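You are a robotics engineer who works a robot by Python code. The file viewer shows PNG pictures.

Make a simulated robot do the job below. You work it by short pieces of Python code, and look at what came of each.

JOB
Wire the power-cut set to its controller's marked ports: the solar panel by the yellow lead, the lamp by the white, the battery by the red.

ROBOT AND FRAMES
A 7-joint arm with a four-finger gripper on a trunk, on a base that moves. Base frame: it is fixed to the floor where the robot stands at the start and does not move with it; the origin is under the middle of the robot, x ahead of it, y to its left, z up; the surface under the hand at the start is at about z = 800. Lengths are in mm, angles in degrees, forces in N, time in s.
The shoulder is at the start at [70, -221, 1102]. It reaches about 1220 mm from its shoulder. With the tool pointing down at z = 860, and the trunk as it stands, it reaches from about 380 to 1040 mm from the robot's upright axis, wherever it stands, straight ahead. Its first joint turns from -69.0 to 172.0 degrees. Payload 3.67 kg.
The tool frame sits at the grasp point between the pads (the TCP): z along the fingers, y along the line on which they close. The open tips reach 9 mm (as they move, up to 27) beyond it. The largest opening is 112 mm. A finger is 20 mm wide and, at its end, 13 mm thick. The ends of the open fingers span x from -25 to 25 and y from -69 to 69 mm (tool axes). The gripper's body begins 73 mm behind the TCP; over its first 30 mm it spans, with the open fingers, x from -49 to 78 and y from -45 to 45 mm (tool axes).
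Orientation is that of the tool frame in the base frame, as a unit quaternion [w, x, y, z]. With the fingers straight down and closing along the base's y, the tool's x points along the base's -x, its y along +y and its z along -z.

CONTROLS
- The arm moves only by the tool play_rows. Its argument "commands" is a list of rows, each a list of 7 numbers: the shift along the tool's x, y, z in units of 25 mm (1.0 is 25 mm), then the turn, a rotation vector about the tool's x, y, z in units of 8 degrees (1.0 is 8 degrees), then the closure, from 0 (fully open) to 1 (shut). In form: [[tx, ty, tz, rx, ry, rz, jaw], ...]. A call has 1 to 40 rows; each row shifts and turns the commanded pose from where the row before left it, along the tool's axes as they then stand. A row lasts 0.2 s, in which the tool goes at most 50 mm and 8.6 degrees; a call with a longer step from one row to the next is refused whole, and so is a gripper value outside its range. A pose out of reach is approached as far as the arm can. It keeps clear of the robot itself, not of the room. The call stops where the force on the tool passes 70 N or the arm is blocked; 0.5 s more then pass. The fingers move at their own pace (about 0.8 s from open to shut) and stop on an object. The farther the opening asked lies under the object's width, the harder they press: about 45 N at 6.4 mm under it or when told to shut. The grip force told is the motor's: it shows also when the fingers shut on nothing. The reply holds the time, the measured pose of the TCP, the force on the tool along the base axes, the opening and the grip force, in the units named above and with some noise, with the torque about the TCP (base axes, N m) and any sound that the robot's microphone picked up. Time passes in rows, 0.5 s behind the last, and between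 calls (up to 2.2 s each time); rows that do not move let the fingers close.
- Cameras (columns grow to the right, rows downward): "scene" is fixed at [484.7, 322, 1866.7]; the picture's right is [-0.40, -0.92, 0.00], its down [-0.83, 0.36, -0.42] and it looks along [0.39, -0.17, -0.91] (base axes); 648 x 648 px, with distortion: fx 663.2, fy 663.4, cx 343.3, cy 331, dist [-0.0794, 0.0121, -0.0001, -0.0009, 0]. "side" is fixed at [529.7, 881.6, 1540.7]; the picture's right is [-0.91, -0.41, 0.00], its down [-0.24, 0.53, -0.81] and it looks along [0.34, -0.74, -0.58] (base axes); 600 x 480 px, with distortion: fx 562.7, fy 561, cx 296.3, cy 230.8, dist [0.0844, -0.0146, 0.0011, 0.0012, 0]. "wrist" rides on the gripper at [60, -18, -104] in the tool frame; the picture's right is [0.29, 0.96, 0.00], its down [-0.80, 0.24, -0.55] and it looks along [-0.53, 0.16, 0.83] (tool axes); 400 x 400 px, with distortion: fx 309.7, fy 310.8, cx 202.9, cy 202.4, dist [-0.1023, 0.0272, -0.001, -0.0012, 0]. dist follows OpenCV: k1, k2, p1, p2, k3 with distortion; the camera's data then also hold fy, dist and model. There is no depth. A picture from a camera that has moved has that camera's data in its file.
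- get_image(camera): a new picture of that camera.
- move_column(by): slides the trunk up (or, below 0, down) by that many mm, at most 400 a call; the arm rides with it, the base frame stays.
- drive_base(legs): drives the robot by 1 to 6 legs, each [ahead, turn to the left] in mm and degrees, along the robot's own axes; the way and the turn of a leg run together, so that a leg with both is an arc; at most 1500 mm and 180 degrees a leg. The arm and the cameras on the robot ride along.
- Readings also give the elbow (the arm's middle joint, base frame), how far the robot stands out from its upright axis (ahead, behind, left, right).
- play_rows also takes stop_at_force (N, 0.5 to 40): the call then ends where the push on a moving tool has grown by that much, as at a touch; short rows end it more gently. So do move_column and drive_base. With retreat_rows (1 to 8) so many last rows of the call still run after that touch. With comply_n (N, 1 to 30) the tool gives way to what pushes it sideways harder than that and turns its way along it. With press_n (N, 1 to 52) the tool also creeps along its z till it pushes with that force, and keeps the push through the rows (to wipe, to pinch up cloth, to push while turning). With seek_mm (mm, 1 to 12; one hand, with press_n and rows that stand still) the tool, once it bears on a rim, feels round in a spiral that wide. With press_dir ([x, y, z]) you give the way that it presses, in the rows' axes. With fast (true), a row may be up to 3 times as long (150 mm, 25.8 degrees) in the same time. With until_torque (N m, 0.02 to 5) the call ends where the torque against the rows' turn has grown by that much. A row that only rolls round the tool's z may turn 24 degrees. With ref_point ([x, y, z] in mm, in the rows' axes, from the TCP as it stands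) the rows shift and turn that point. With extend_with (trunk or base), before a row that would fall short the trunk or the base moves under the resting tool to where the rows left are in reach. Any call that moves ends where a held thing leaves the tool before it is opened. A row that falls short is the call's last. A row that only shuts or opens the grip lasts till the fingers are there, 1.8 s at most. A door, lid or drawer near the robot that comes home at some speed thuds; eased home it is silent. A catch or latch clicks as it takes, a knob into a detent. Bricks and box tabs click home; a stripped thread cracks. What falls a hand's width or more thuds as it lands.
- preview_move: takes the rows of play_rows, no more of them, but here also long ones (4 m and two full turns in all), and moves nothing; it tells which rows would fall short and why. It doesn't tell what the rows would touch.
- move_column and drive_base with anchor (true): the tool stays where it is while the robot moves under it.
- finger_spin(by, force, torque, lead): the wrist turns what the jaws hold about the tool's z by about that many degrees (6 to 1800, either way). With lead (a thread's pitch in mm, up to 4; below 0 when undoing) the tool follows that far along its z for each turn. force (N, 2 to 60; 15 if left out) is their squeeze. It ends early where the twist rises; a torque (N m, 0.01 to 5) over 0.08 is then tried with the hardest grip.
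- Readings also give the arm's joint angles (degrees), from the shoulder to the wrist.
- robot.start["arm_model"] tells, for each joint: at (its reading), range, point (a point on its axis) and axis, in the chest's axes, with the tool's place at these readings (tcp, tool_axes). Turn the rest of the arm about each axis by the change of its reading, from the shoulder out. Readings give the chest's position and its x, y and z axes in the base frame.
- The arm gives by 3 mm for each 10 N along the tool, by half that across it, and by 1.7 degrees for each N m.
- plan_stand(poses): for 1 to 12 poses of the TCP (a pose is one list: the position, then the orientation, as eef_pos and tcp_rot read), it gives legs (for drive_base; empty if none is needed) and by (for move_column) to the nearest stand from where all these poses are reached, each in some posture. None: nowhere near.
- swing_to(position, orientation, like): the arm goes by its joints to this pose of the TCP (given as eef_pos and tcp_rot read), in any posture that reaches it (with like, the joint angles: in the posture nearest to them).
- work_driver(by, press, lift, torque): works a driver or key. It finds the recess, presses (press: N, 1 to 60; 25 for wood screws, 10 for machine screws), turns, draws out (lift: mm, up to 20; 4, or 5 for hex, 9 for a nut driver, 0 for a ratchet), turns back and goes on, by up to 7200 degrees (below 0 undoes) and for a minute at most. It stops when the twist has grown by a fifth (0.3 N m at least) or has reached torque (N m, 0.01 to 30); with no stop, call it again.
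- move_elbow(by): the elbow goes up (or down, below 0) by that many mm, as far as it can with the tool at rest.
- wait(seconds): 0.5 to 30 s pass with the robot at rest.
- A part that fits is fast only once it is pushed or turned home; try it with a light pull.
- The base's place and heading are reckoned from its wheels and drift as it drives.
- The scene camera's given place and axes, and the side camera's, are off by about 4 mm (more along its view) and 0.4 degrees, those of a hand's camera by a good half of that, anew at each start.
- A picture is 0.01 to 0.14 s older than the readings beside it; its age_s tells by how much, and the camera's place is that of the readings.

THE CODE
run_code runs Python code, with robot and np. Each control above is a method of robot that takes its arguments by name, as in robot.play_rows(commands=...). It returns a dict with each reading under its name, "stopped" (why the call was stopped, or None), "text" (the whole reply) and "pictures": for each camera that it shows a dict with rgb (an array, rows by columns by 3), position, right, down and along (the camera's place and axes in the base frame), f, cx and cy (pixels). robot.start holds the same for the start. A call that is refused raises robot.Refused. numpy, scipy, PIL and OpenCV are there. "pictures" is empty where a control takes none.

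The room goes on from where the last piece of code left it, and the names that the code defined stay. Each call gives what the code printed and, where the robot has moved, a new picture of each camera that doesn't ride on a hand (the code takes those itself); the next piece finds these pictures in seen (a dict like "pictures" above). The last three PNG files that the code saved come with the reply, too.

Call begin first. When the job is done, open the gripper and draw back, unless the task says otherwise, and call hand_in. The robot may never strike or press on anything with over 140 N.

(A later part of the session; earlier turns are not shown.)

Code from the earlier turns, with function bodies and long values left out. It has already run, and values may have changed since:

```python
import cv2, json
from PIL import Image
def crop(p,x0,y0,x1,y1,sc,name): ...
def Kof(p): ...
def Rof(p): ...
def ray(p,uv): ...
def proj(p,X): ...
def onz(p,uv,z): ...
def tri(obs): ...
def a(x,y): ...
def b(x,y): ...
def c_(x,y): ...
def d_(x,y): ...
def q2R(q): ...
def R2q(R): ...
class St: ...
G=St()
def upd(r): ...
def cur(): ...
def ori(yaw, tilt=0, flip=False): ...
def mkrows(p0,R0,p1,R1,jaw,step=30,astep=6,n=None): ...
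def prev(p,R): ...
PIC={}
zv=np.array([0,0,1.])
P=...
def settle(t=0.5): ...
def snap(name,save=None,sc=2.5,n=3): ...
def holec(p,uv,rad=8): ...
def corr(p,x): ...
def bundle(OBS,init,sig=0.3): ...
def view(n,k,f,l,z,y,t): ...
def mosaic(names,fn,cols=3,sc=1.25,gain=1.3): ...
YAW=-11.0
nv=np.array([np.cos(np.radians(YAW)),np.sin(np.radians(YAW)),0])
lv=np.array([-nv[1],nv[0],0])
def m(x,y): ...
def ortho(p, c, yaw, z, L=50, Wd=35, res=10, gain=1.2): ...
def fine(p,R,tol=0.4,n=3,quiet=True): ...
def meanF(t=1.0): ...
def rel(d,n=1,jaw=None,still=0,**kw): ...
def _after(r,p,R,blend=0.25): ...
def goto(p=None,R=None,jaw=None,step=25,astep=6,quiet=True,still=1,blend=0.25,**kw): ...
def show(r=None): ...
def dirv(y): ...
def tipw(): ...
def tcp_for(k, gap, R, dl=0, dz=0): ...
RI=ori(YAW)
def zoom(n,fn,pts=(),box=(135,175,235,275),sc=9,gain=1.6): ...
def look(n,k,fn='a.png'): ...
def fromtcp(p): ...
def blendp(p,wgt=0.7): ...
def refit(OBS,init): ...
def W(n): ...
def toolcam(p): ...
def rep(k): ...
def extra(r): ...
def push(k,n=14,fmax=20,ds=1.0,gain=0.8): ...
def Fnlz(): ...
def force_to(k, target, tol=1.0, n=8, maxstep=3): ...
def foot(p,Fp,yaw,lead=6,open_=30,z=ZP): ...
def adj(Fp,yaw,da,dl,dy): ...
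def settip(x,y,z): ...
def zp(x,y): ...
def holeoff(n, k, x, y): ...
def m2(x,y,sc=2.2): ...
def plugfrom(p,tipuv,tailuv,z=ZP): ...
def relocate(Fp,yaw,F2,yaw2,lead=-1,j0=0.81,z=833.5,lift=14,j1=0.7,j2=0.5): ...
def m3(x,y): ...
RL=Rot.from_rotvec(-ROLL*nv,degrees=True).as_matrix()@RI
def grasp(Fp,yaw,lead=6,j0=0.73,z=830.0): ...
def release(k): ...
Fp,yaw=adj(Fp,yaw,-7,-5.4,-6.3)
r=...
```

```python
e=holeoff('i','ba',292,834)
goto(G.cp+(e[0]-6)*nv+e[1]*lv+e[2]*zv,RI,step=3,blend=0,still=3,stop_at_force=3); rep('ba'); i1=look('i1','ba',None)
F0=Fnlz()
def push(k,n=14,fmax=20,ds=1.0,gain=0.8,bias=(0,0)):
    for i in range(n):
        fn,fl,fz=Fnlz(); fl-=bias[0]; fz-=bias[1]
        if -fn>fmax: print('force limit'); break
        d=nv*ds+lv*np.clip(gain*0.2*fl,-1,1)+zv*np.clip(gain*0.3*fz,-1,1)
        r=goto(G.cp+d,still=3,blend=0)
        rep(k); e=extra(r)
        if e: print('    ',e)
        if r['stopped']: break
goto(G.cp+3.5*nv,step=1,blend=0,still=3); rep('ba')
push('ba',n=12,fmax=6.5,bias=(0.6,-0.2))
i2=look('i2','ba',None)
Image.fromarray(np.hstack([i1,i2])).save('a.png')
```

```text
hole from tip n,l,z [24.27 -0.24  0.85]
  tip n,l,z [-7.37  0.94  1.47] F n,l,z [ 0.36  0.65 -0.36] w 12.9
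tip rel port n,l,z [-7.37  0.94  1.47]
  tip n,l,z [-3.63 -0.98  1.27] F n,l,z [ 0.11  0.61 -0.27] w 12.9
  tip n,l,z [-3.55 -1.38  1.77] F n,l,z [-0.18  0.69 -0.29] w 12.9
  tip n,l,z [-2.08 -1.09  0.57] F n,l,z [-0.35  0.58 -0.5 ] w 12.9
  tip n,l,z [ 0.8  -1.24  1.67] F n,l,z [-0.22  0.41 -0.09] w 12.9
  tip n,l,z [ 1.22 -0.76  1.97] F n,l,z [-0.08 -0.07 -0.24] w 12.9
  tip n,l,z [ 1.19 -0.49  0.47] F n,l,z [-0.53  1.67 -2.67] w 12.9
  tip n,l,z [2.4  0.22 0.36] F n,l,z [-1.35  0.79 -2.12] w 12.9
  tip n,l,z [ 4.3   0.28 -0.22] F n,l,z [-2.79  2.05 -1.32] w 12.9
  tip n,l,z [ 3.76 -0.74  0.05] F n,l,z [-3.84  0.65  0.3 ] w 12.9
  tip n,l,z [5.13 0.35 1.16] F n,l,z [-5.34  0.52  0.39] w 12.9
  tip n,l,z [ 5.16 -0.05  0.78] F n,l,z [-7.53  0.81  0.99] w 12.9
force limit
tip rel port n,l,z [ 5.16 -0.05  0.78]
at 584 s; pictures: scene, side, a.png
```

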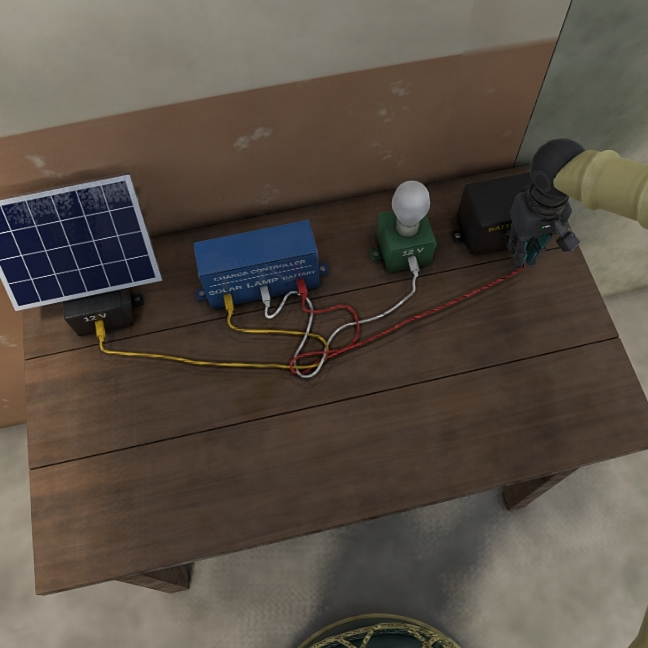

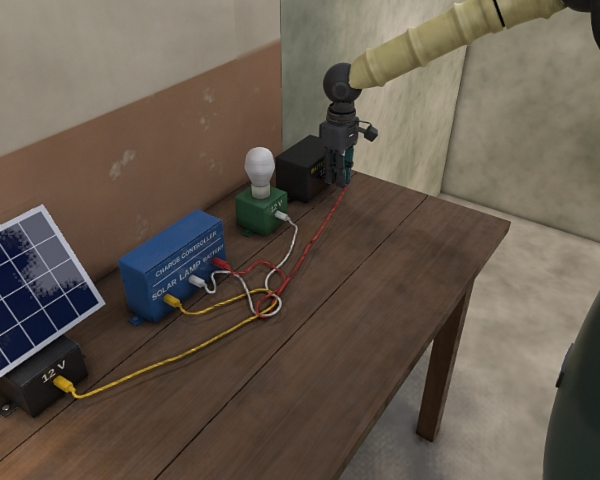

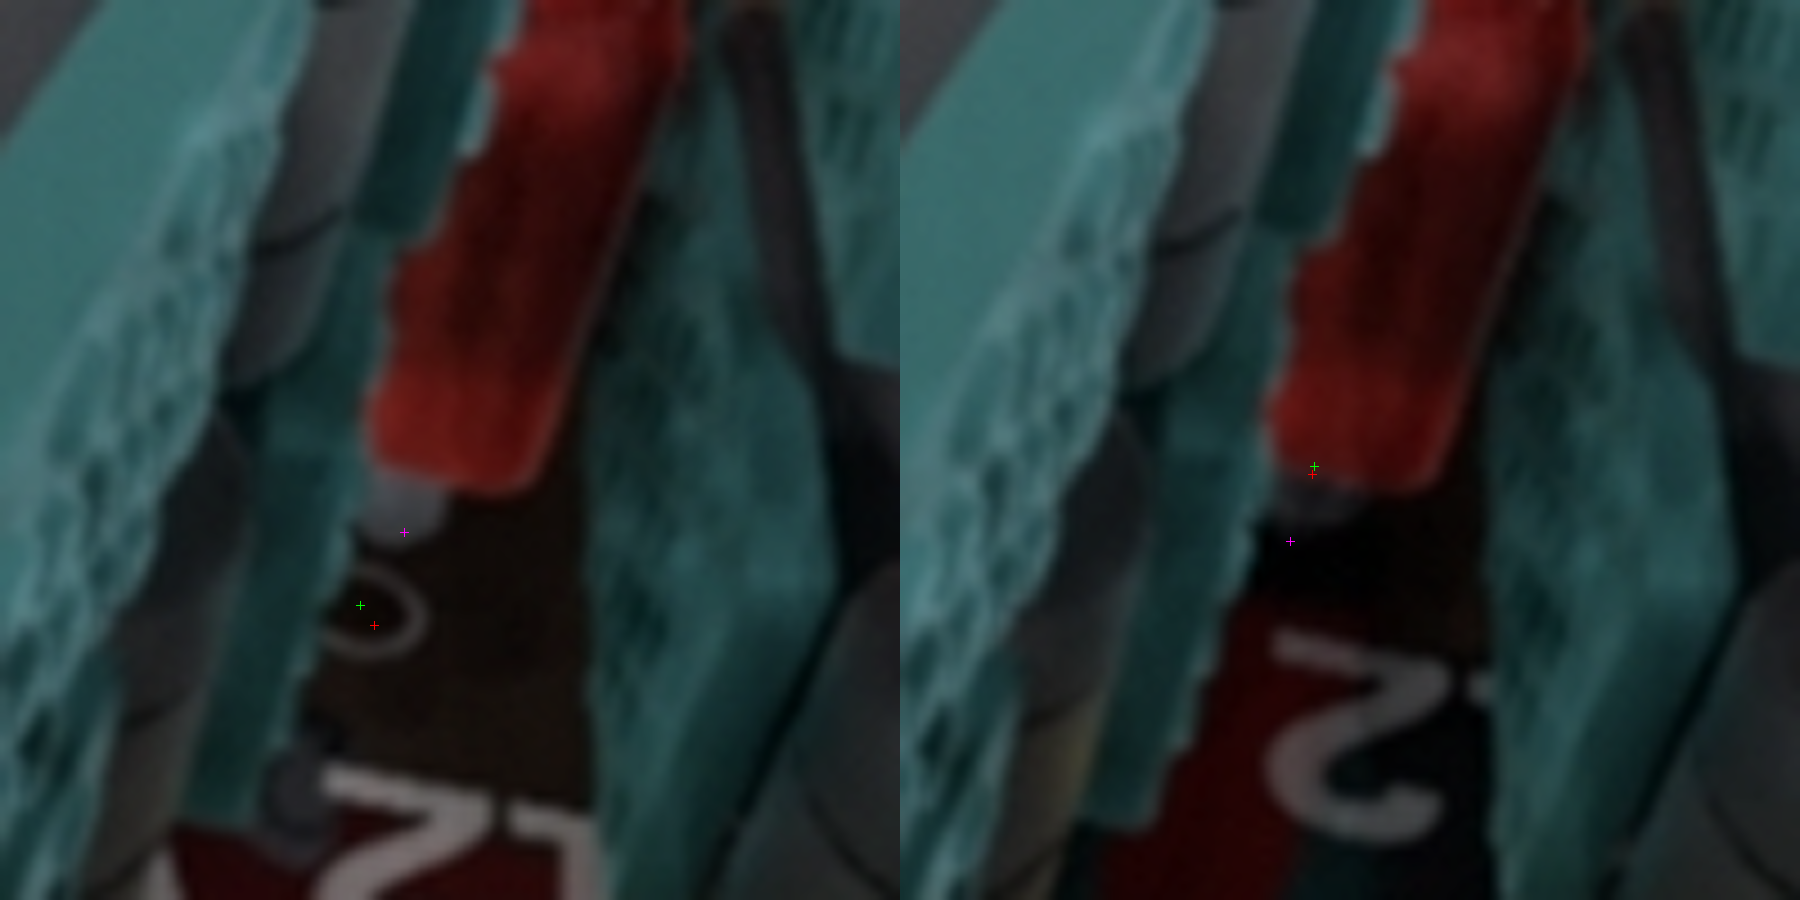

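```python
push('ba',n=16,fmax=20,bias=(0.6,-0.2))
look('i2','ba')
force_to('ba',3)
force_to('ba',-14,tol=2)
force_to('ba',-1)
```

```text
tip n,l,z [ 5.43 -0.05  0.78] F n,l,z [-7.91  1.3  -0.95] w 12.9
  tip n,l,z [ 5.67 -0.05  0.88] F n,l,z [-8.33  1.39  0.98] w 12.9
  tip n,l,z [6.19 1.1  0.4 ] F n,l,z [-10.06   2.05  -0.99] w 12.9
  tip n,l,z [6.43 1.08 0.43] F n,l,z [-11.69   0.38  -0.99] w 12.9
  tip n,l,z [ 8.78 -0.01  1.18] F n,l,z [-9.06 -0.69 -1.22] w 12.9
  tip n,l,z [9.66 0.93 0.08] F n,l,z [-8.91 -0.99  0.58] w 12.9
     ['heard: snap']
  tip n,l,z [12.16  0.22 -0.23] F n,l,z [-10.12   0.74   0.59] w 12.9
  tip n,l,z [12.19  0.13 -0.3 ] F n,l,z [-11.05   1.76  -1.29] w 12.9
  tip n,l,z [12.19  0.13 -0.3 ] F n,l,z [-14.83   1.59   1.16] w 12.9
  tip n,l,z [12.18  0.07 -0.37] F n,l,z [-18.44  -0.09   1.46] w 12.9
  tip n,l,z [12.25  0.07 -0.35] F n,l,z [-21.86   0.29  -0.04] w 12.9
force limit
tip rel port n,l,z [12.25  0.07 -0.35]
  tip n,l,z [12.13  0.04 -0.28] F n,l,z [ 3.25 -0.84  0.47] w 12.9
  tip n,l,z [12.14  0.09 -0.39] F n,l,z [-12.11   0.91   0.25] w 12.9
  tip n,l,z [12.23  0.2  -0.25] F n,l,z [-1.77 -1.49 -0.93] w 12.9
at 602 s; pictures: scene, side, a.png
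```

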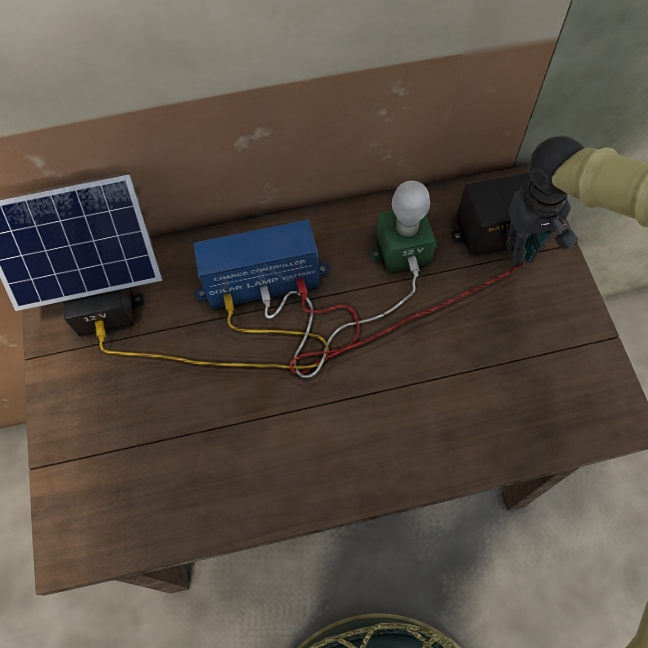

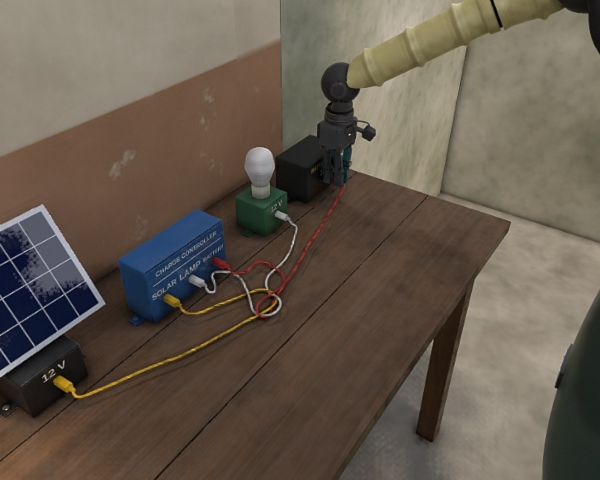

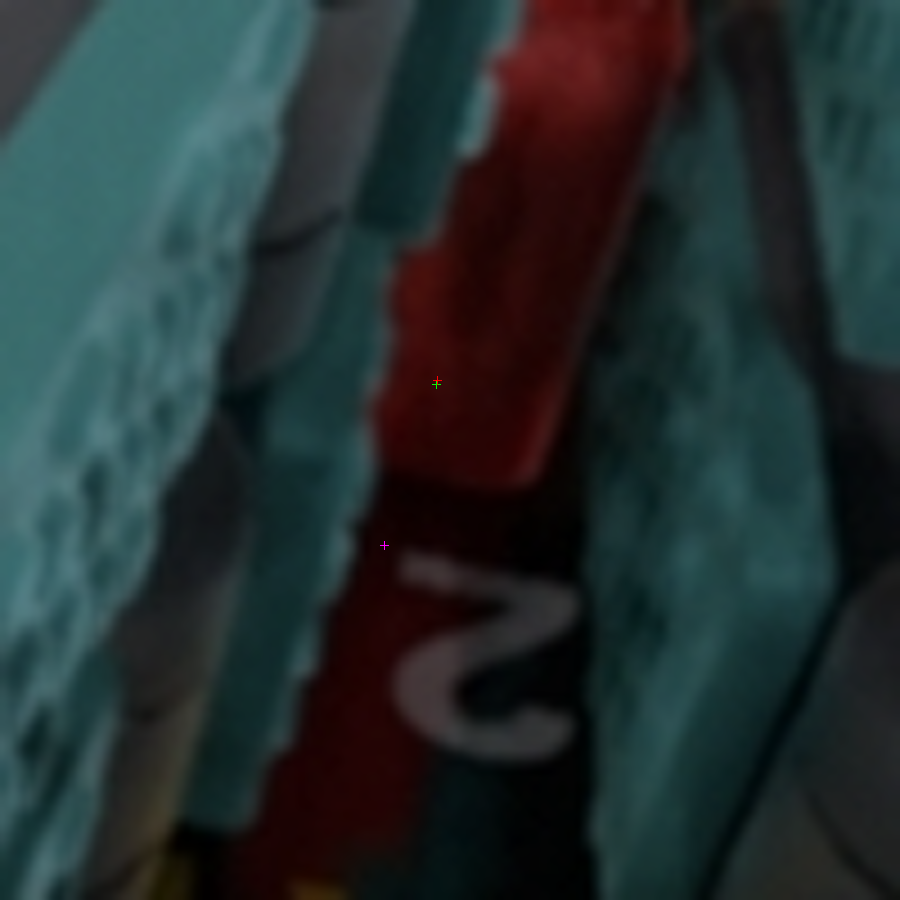

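```python
for j in (0.87,0.82): r=goto(jaw=j,still=3,blend=0); print(r['grip_width'],Fnlz(),extra(r))
for i in range(8):
    r=goto(G.cp+[0,0,3.5],still=3,blend=0); print(i,Fnlz(),extra(r))
    if np.linalg.norm(Fnlz())>3: break
snap('o6',save='a.png',sc=2)
```

```text
14.6 [ 0.1  -0.09 -0.37] []
20.1 [ 1.63 -0.21  0.09] []
0 [ 1.09  0.27 -0.49] []
1 [ 2.35 -0.12 -0.84] []
2 [ 3.19 -0.56 -1.46] []
at 608 s; pictures: scene, side, a.png
```

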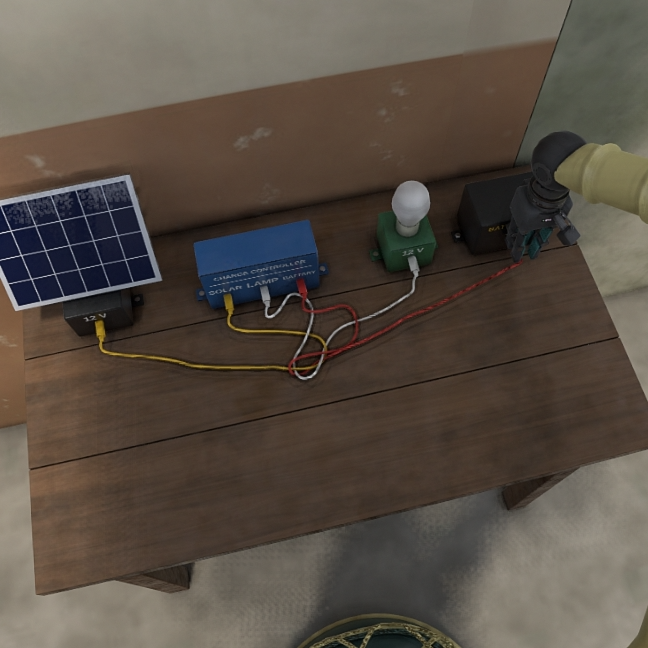

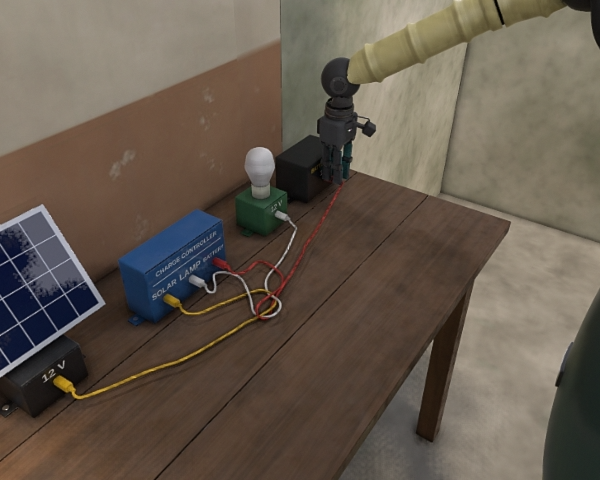

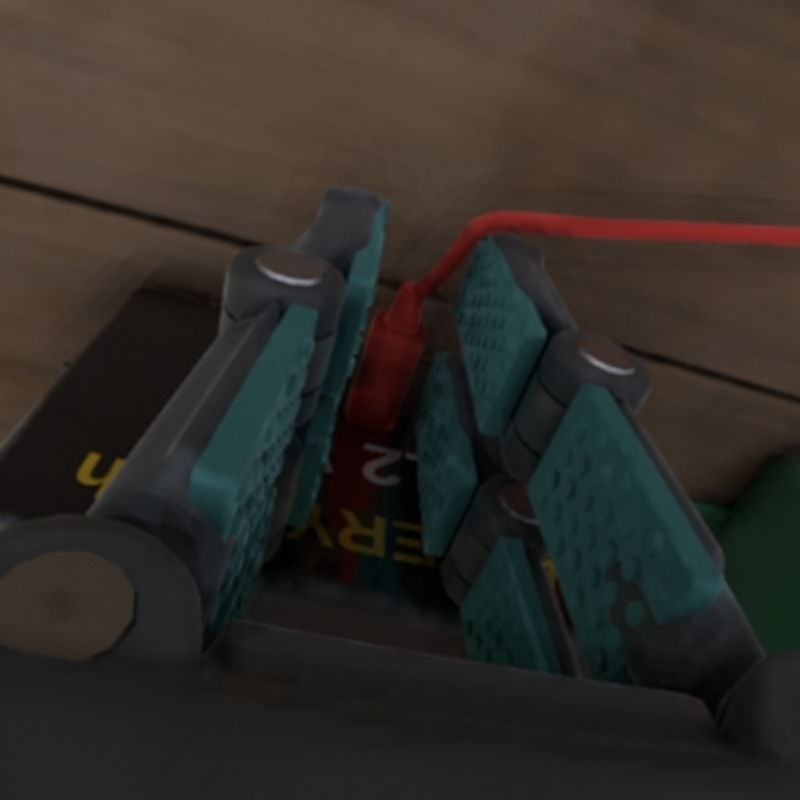

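```python
r=goto(G.cp+4*nv-2*lv,step=1.5,still=3,blend=0); print(Fnlz(),extra(r))
for i in range(7):
    r=goto(G.cp+[0,0,3.0],still=3,blend=0); print(i,Fnlz(),extra(r))
    if np.linalg.norm(Fnlz())>2.8: break
snap('o6',save='a.png',sc=2)
```

```text
[-0.83  1.07 -0.32] []
0 [ 0.09  0.43 -0.85] []
1 [-0.13  0.14  0.22] []
2 [ 0.03  0.03 -0.58] []
3 [-0.28 -0.45  0.13] []
4 [ 0.1  -0.04  0.11] []
5 [-0.36 -0.14  0.16] []
6 [ 0.11 -0.09  0.1 ] []
at 617 s; pictures: scene, side, a.png
```

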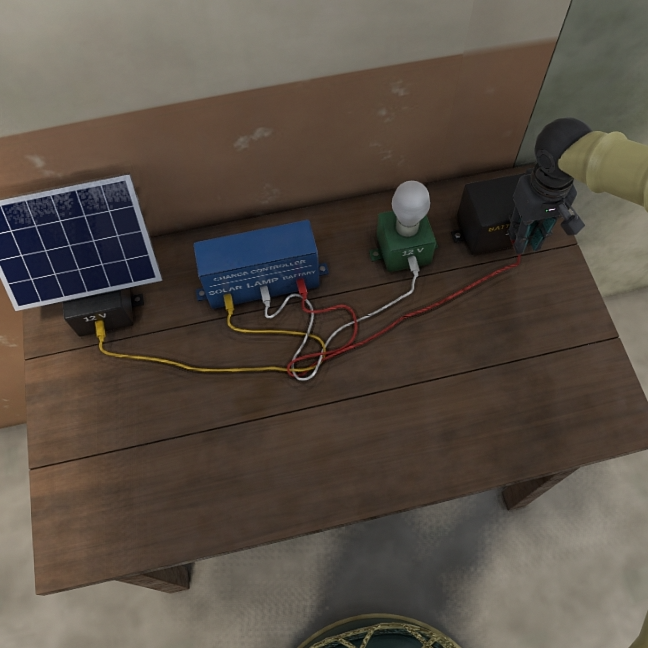

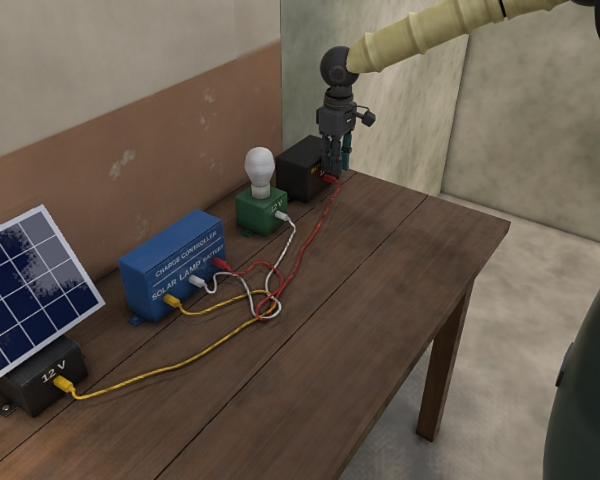

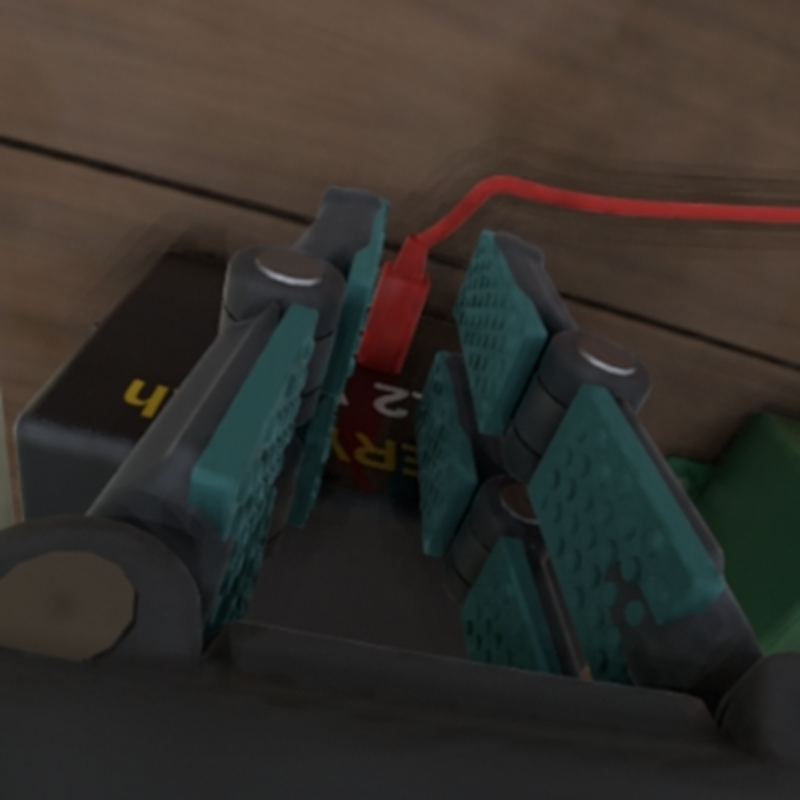

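```python
goto(G.cp-50*nv+25*zv,step=10,jaw=0.55)
RS=ori(YAW+70)
print(prev(P['ba']-62*nv-25*lv+65*zv,RS))
ims=[]
for k in ['ba','la','cB','cL','cS','pS']:
    goto(P[k]-62*nv-22*lv+70*zv,RS,step=20,jaw=0.5)
    snap('v'+k,n=5)
mosaic(['v'+k for k in ['ba','la','cB','cL','cS','pS']],'a.png',3,1.5,1.4)
```

```text
every row is in reach
at 636 s; pictures: scene, side, a.png
```

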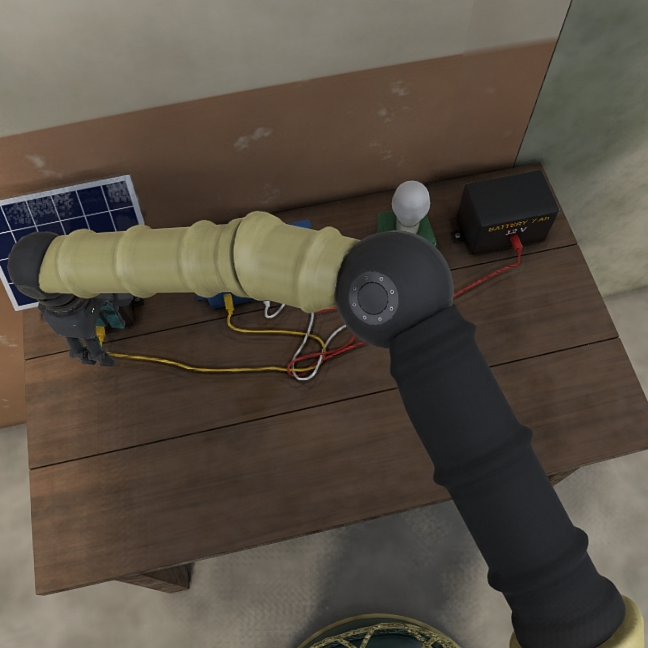

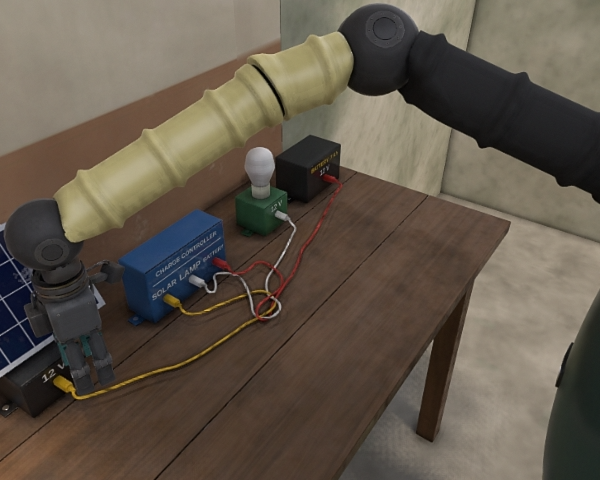

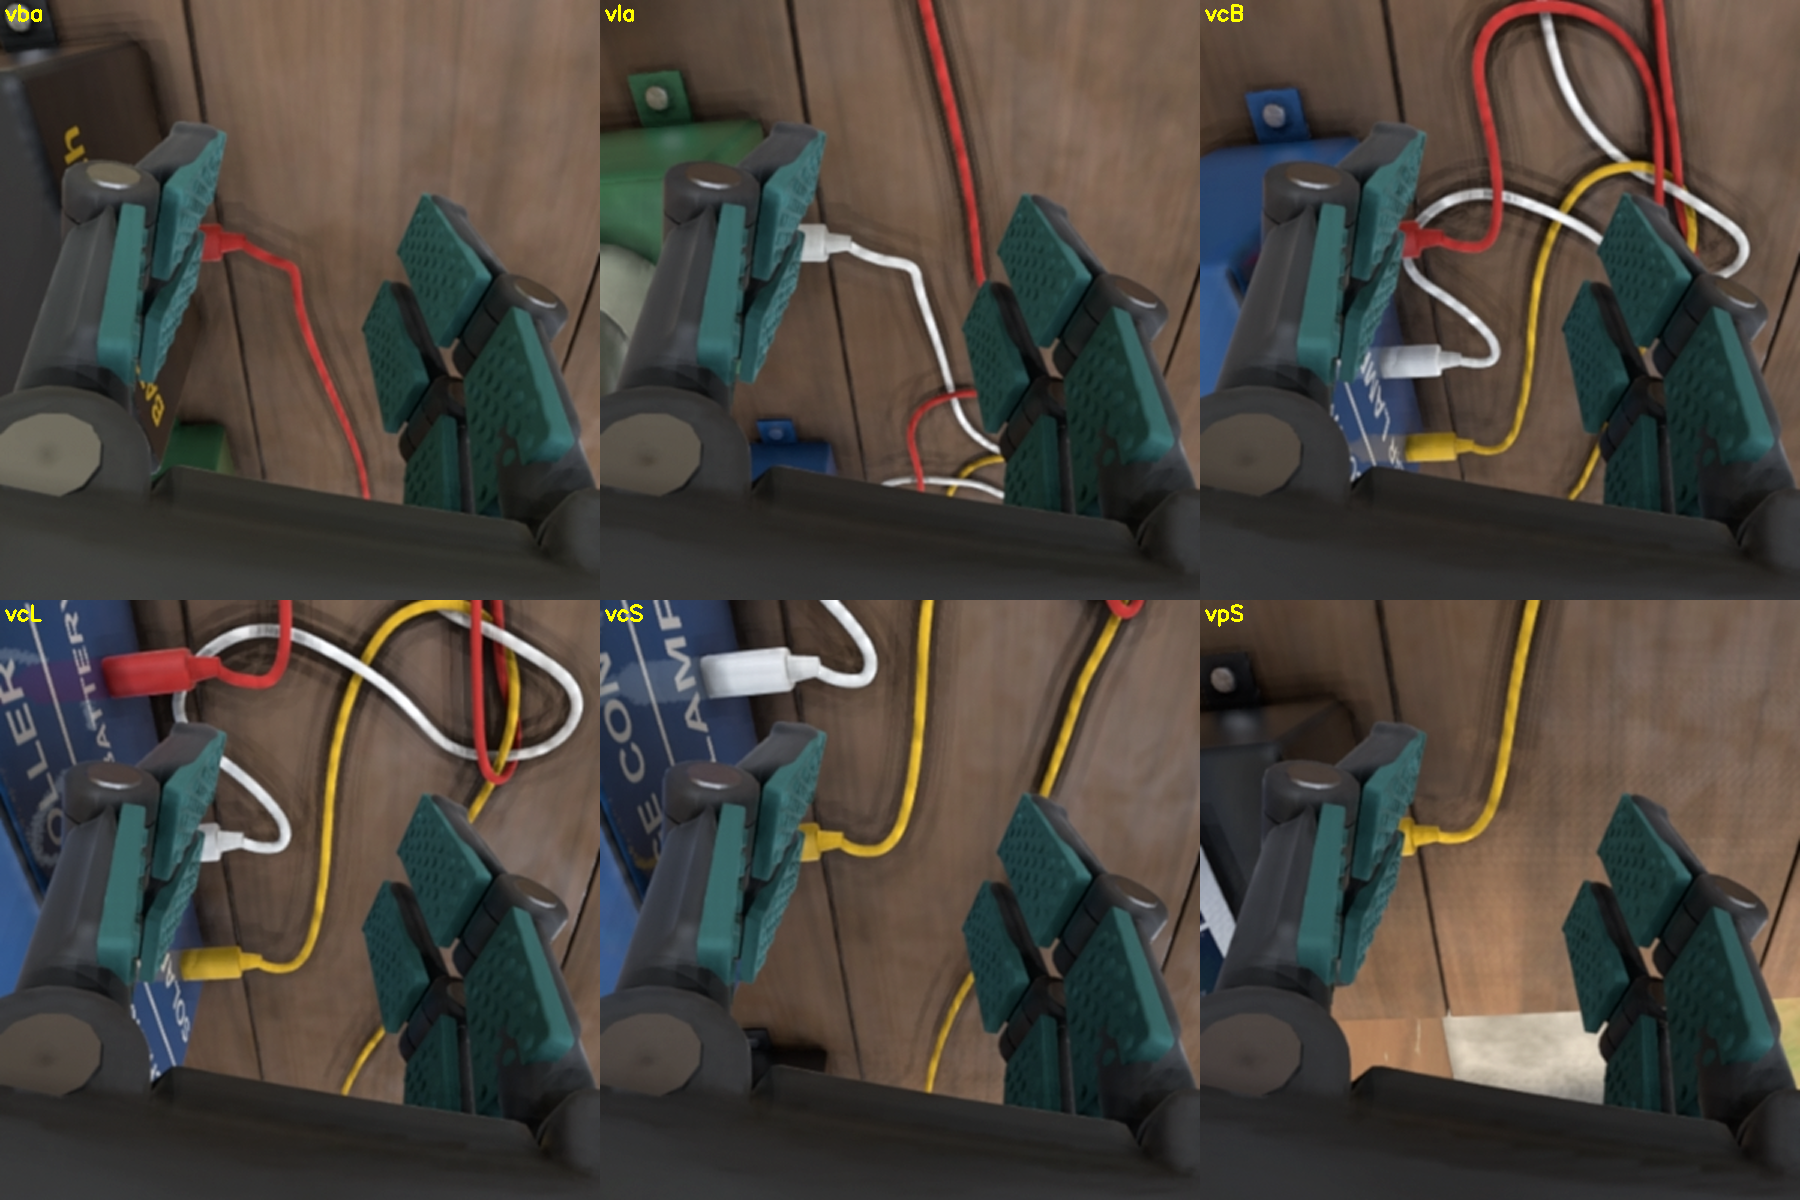

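```python
for k in ['pS','cS','cL','cB','la','ba']:
    goto(P[k]-62*nv+42*lv+70*zv,RS,step=20,jaw=0.5)
    snap('v'+k,n=6)
ims=[]
for k in ['pS','cS','cL','cB','la','ba']:
    im=ortho(W('v'+k),P[k]-12*nv,YAW,P[k][2]+5,35,14,11,gain=1.7); cv2.putText(im,k,(40,60),0,0.8,(255,255,0),2); ims.append(im)
Image.fromarray(np.vstack([np.hstack(ims[i:i+2]) for i in (0,2,4)])).save('a.png')
```

```text
at 651 s; pictures: scene, side, a.png
```

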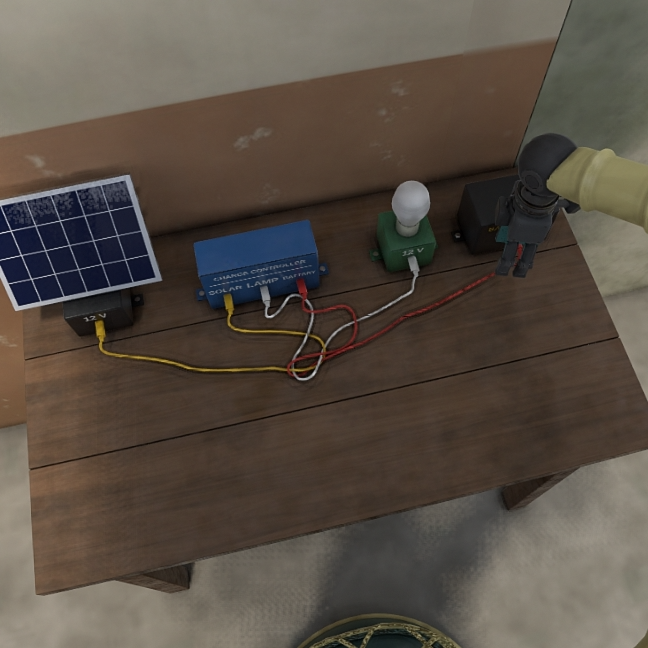

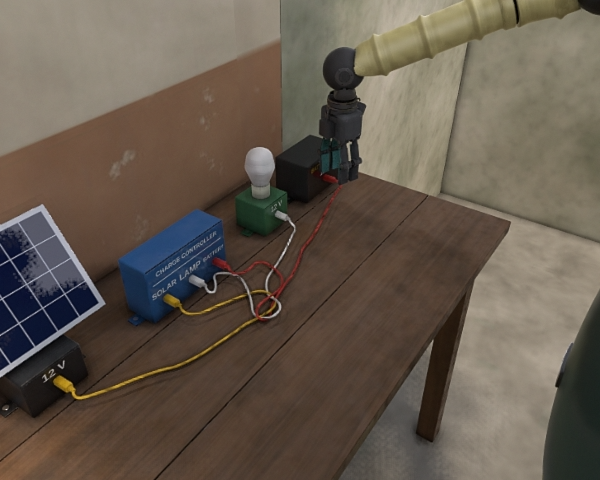

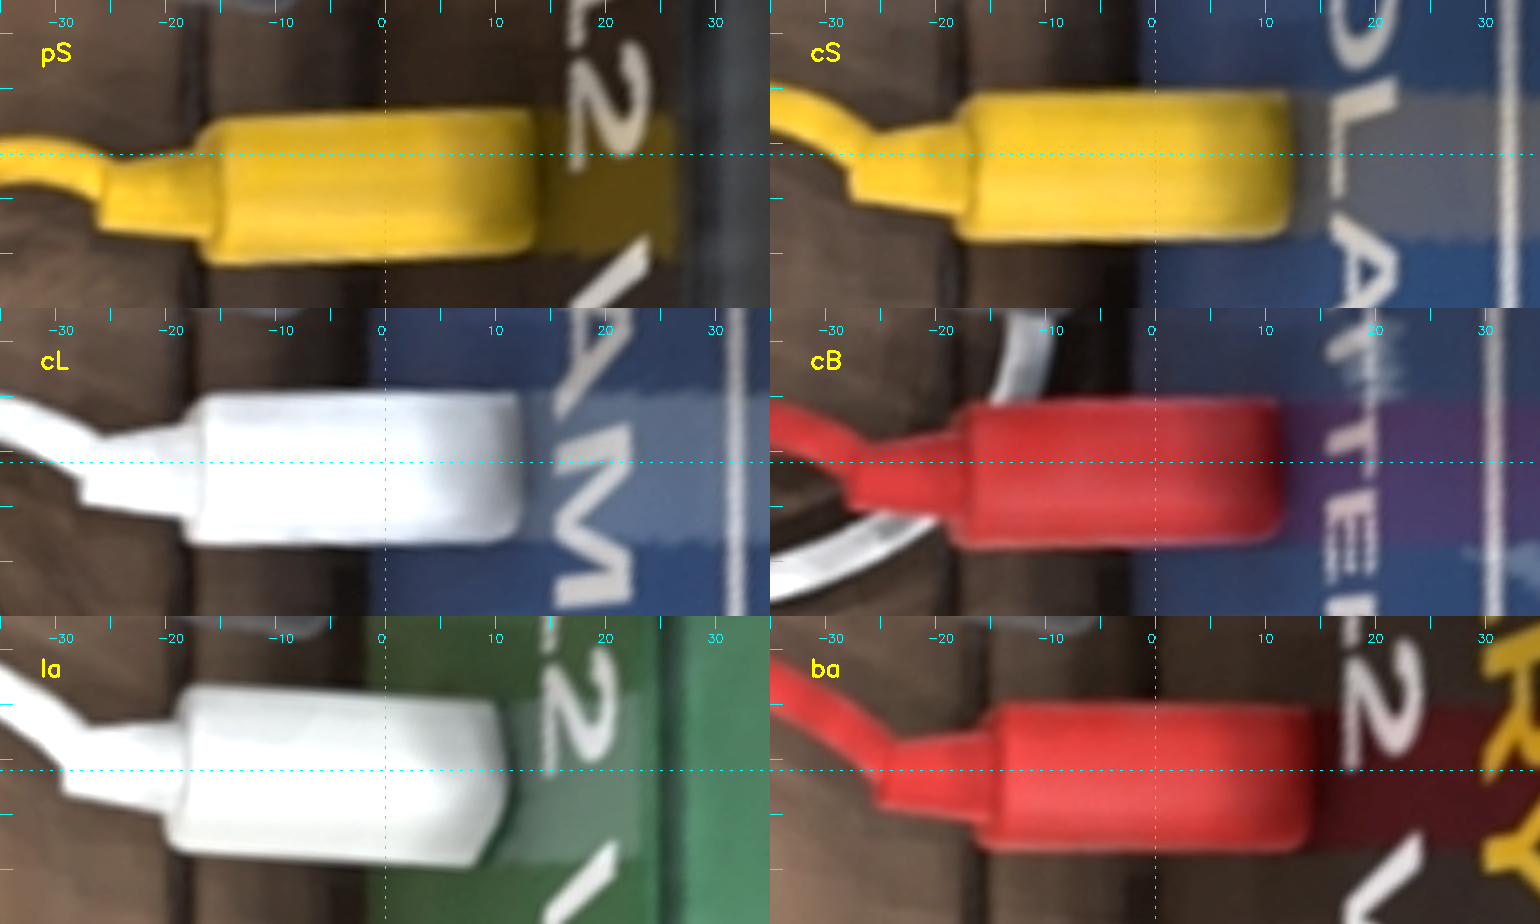

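```python
G.Ft=np.array([-38.28,1.24,20.5])
seat=tcp_for('la',-9.6,RL,dl=1.85,dz=-0.95); up=-RL[:,2]
print(seat)
goto(P['la']-110*nv+80*zv-40*lv,ori(YAW+20),step=20,jaw=0.62)
goto(seat+40*up-40*nv,RL,step=12,astep=4)
goto(seat+35*up+2*nv,RL,step=5,stop_at_force=3)
goto(seat+12*up+2*nv,RL,step=3,stop_at_force=3,still=3); rep('la')
snap('r0',save='a.png',sc=2.2)
```

```text
[963.45 -34.27 858.55]
  tip n,l,z [11.92  8.    9.72] F n,l,z [-0.14  0.25 -0.48] w 42.8
at 661 s; pictures: scene, side, a.png
```

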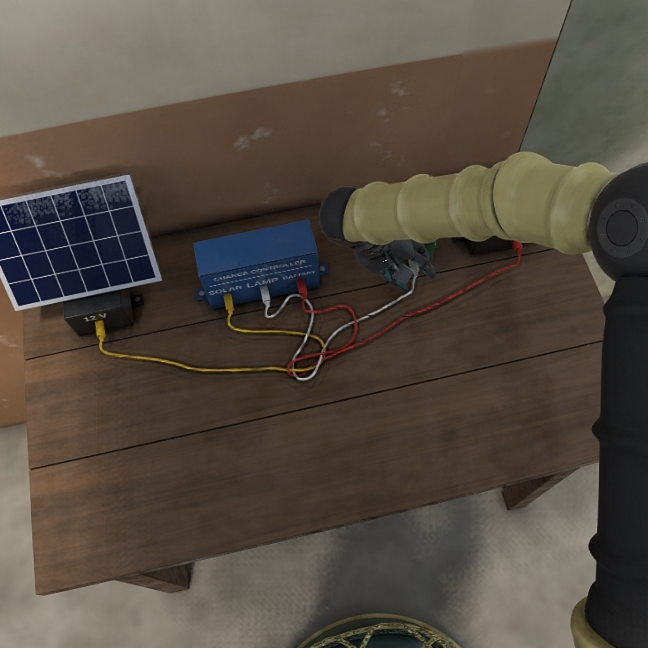

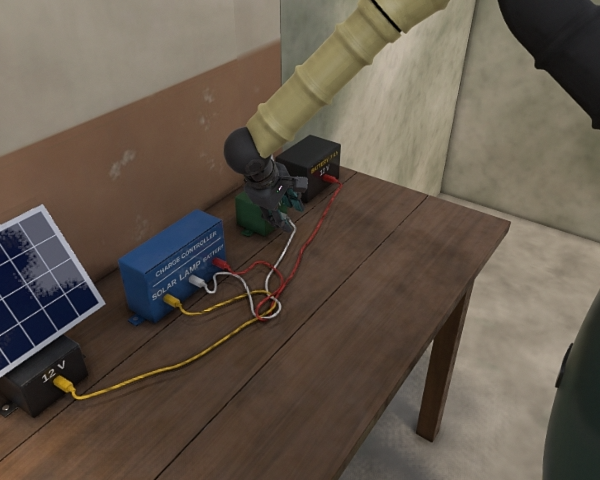

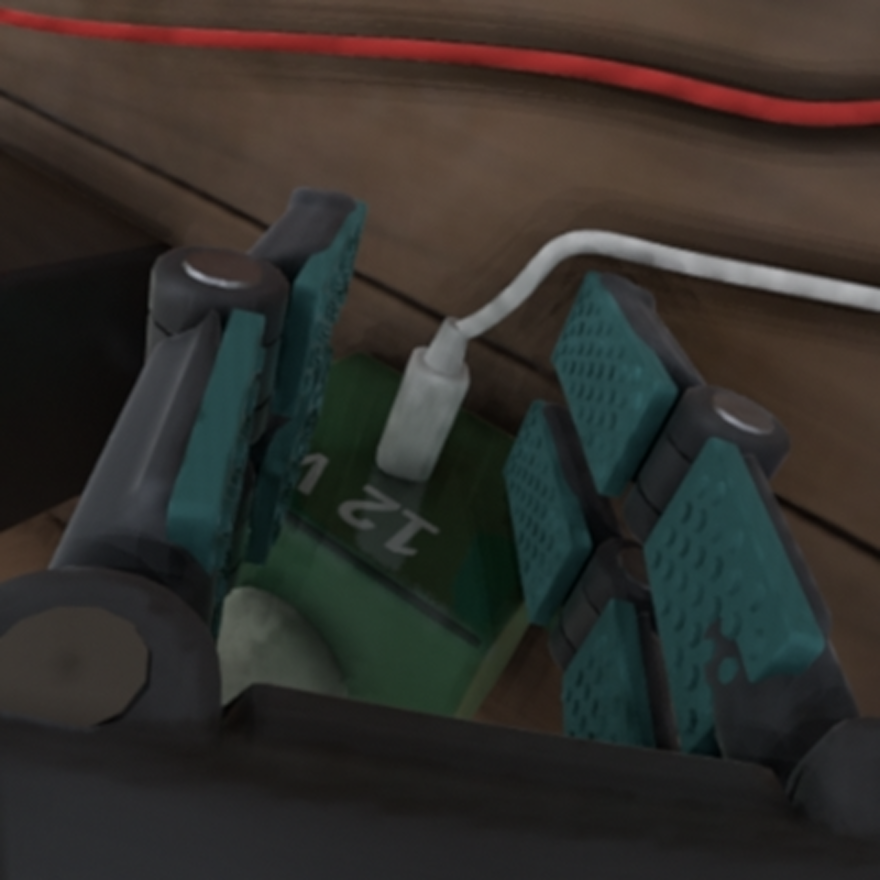

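```python
goto(seat+2*up+5*nv,RL,step=2,stop_at_force=3,still=3); rep('la')
for j in (0.72,0.8,0.85,0.88,0.91,1.0):
    r=goto(jaw=j,still=3,blend=0); F=np.array(r['mean force']); print(j,r['grip_width'],r['gripper_force'],Fnlz(),extra(r))
    fy=F@RL[:,1]
    if abs(fy)>1.5: goto(G.cp+RL[:,1]*np.clip(0.2*fy,-1,1),still=3,blend=0); print('   ',Fnlz())
force_to('la',-1,tol=1.5); snap('r1')
force_to('la',-18,tol=2,maxstep=2); snap('r2')
force_to('la',-2,tol=1.2); snap('r3')
Image.fromarray(np.hstack([zoom(n,None,sc=6,gain=2.2) for n in ['r1','r2','r3']])).save('a.png')
```

```text
tip n,l,z [14.95  2.88 -0.68] F n,l,z [0.14 0.06 0.05] w 42.8
0.72 30.8 0.0 [-0.26  0.03  0.09] []
0.8 21.9 0.0 [-0.23  0.17 -0.01] []
0.85 17.0 0.8 [-0.14  0.27 -0.15] []
0.88 13.2 1.1 [-0.83 -0.45 -0.13] []
0.91 13.2 15.9 [-1.57 -1.16  0.6 ] []
1.0 13.2 44.9 [-1.44 -1.32  1.01] []
    [-1.05 -0.49  0.77]
  tip n,l,z [14.97  2.39 -0.72] F n,l,z [-1.05 -0.49  0.77] w 13.2
  tip n,l,z [15.92  2.67 -0.18] F n,l,z [-17.79  -0.63  -0.7 ] w 13.2
  tip n,l,z [15.92  2.68  0.14] F n,l,z [-0.98  0.8  -0.03] w 13.2
at 682 s; pictures: scene, side, a.png
```

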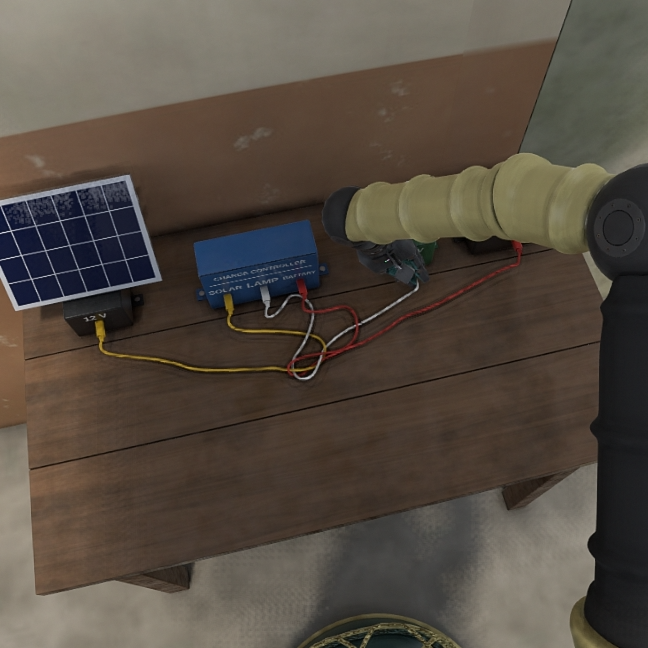

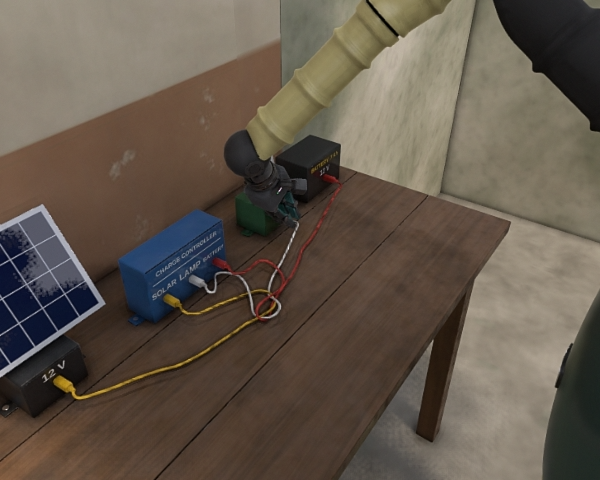

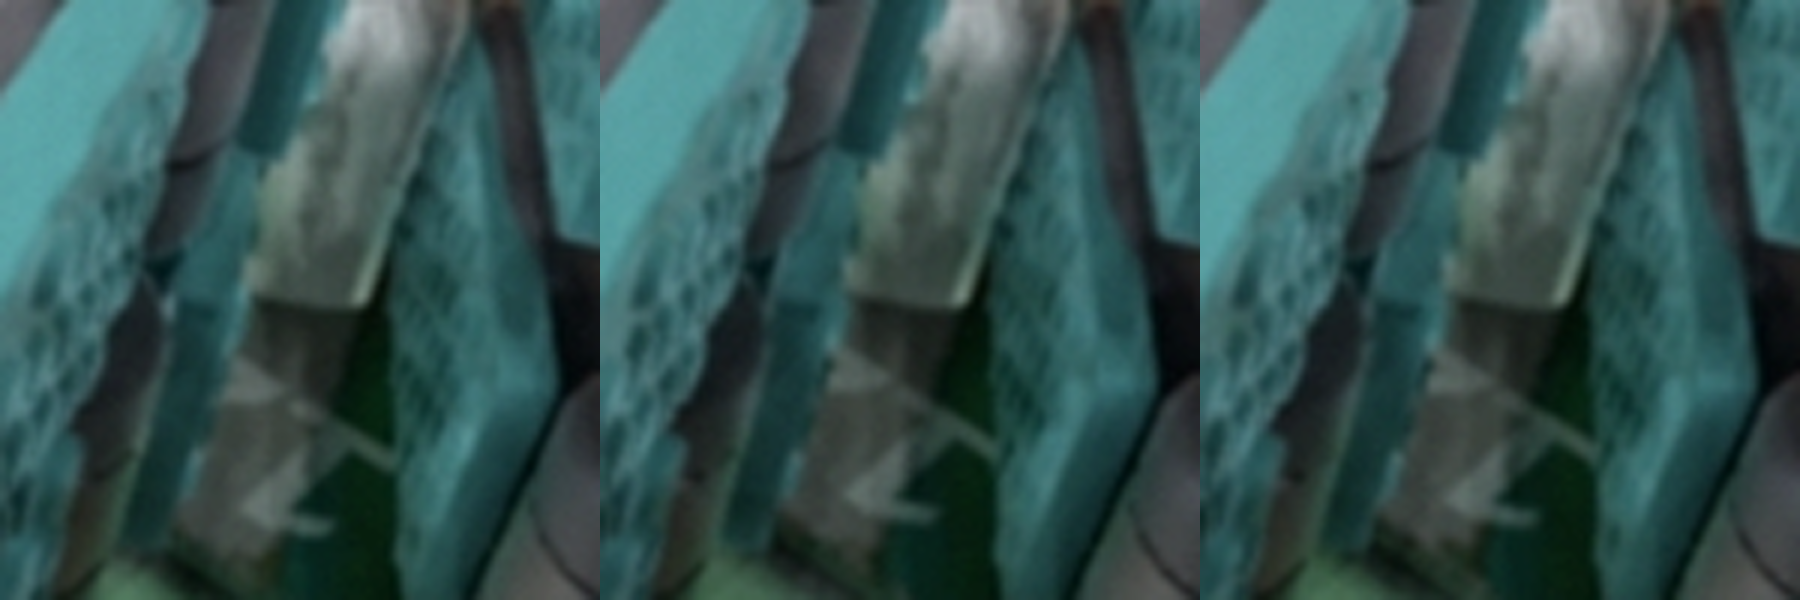

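```python
for j in (0.87,0.82): r=goto(jaw=j,still=3,blend=0); print(r['grip_width'],Fnlz(),extra(r))
r=goto(G.cp+1.5*nv-1.0*RL[:,1],step=1.5,still=3,blend=0); print(Fnlz())
for i in range(9):
    r=goto(G.cp+2.5*up,still=3,blend=0); print(i,Fnlz(),extra(r))
    if np.linalg.norm(Fnlz())>2.0: break
snap('o7',save='a.png',sc=2)
```

```text
14.8 [-0.32  0.47 -0.64] []
19.7 [ 0.06  0.13 -0.21] []
[0.11 0.32 0.  ]
0 [ 0.15 -0.01 -0.01] []
1 [ 0.19 -0.15 -0.15] []
2 [-0.34  0.08  0.02] []
3 [-0.23  0.17 -0.24] []
4 [0.16 0.21 0.29] []
5 [ 0.69 -0.01  0.19] []
6 [0.23 0.13 0.03] []
7 [0.04 0.1  0.21] []
8 [ 0.01  0.   -0.01] []
at 694 s; pictures: scene, side, a.png
```

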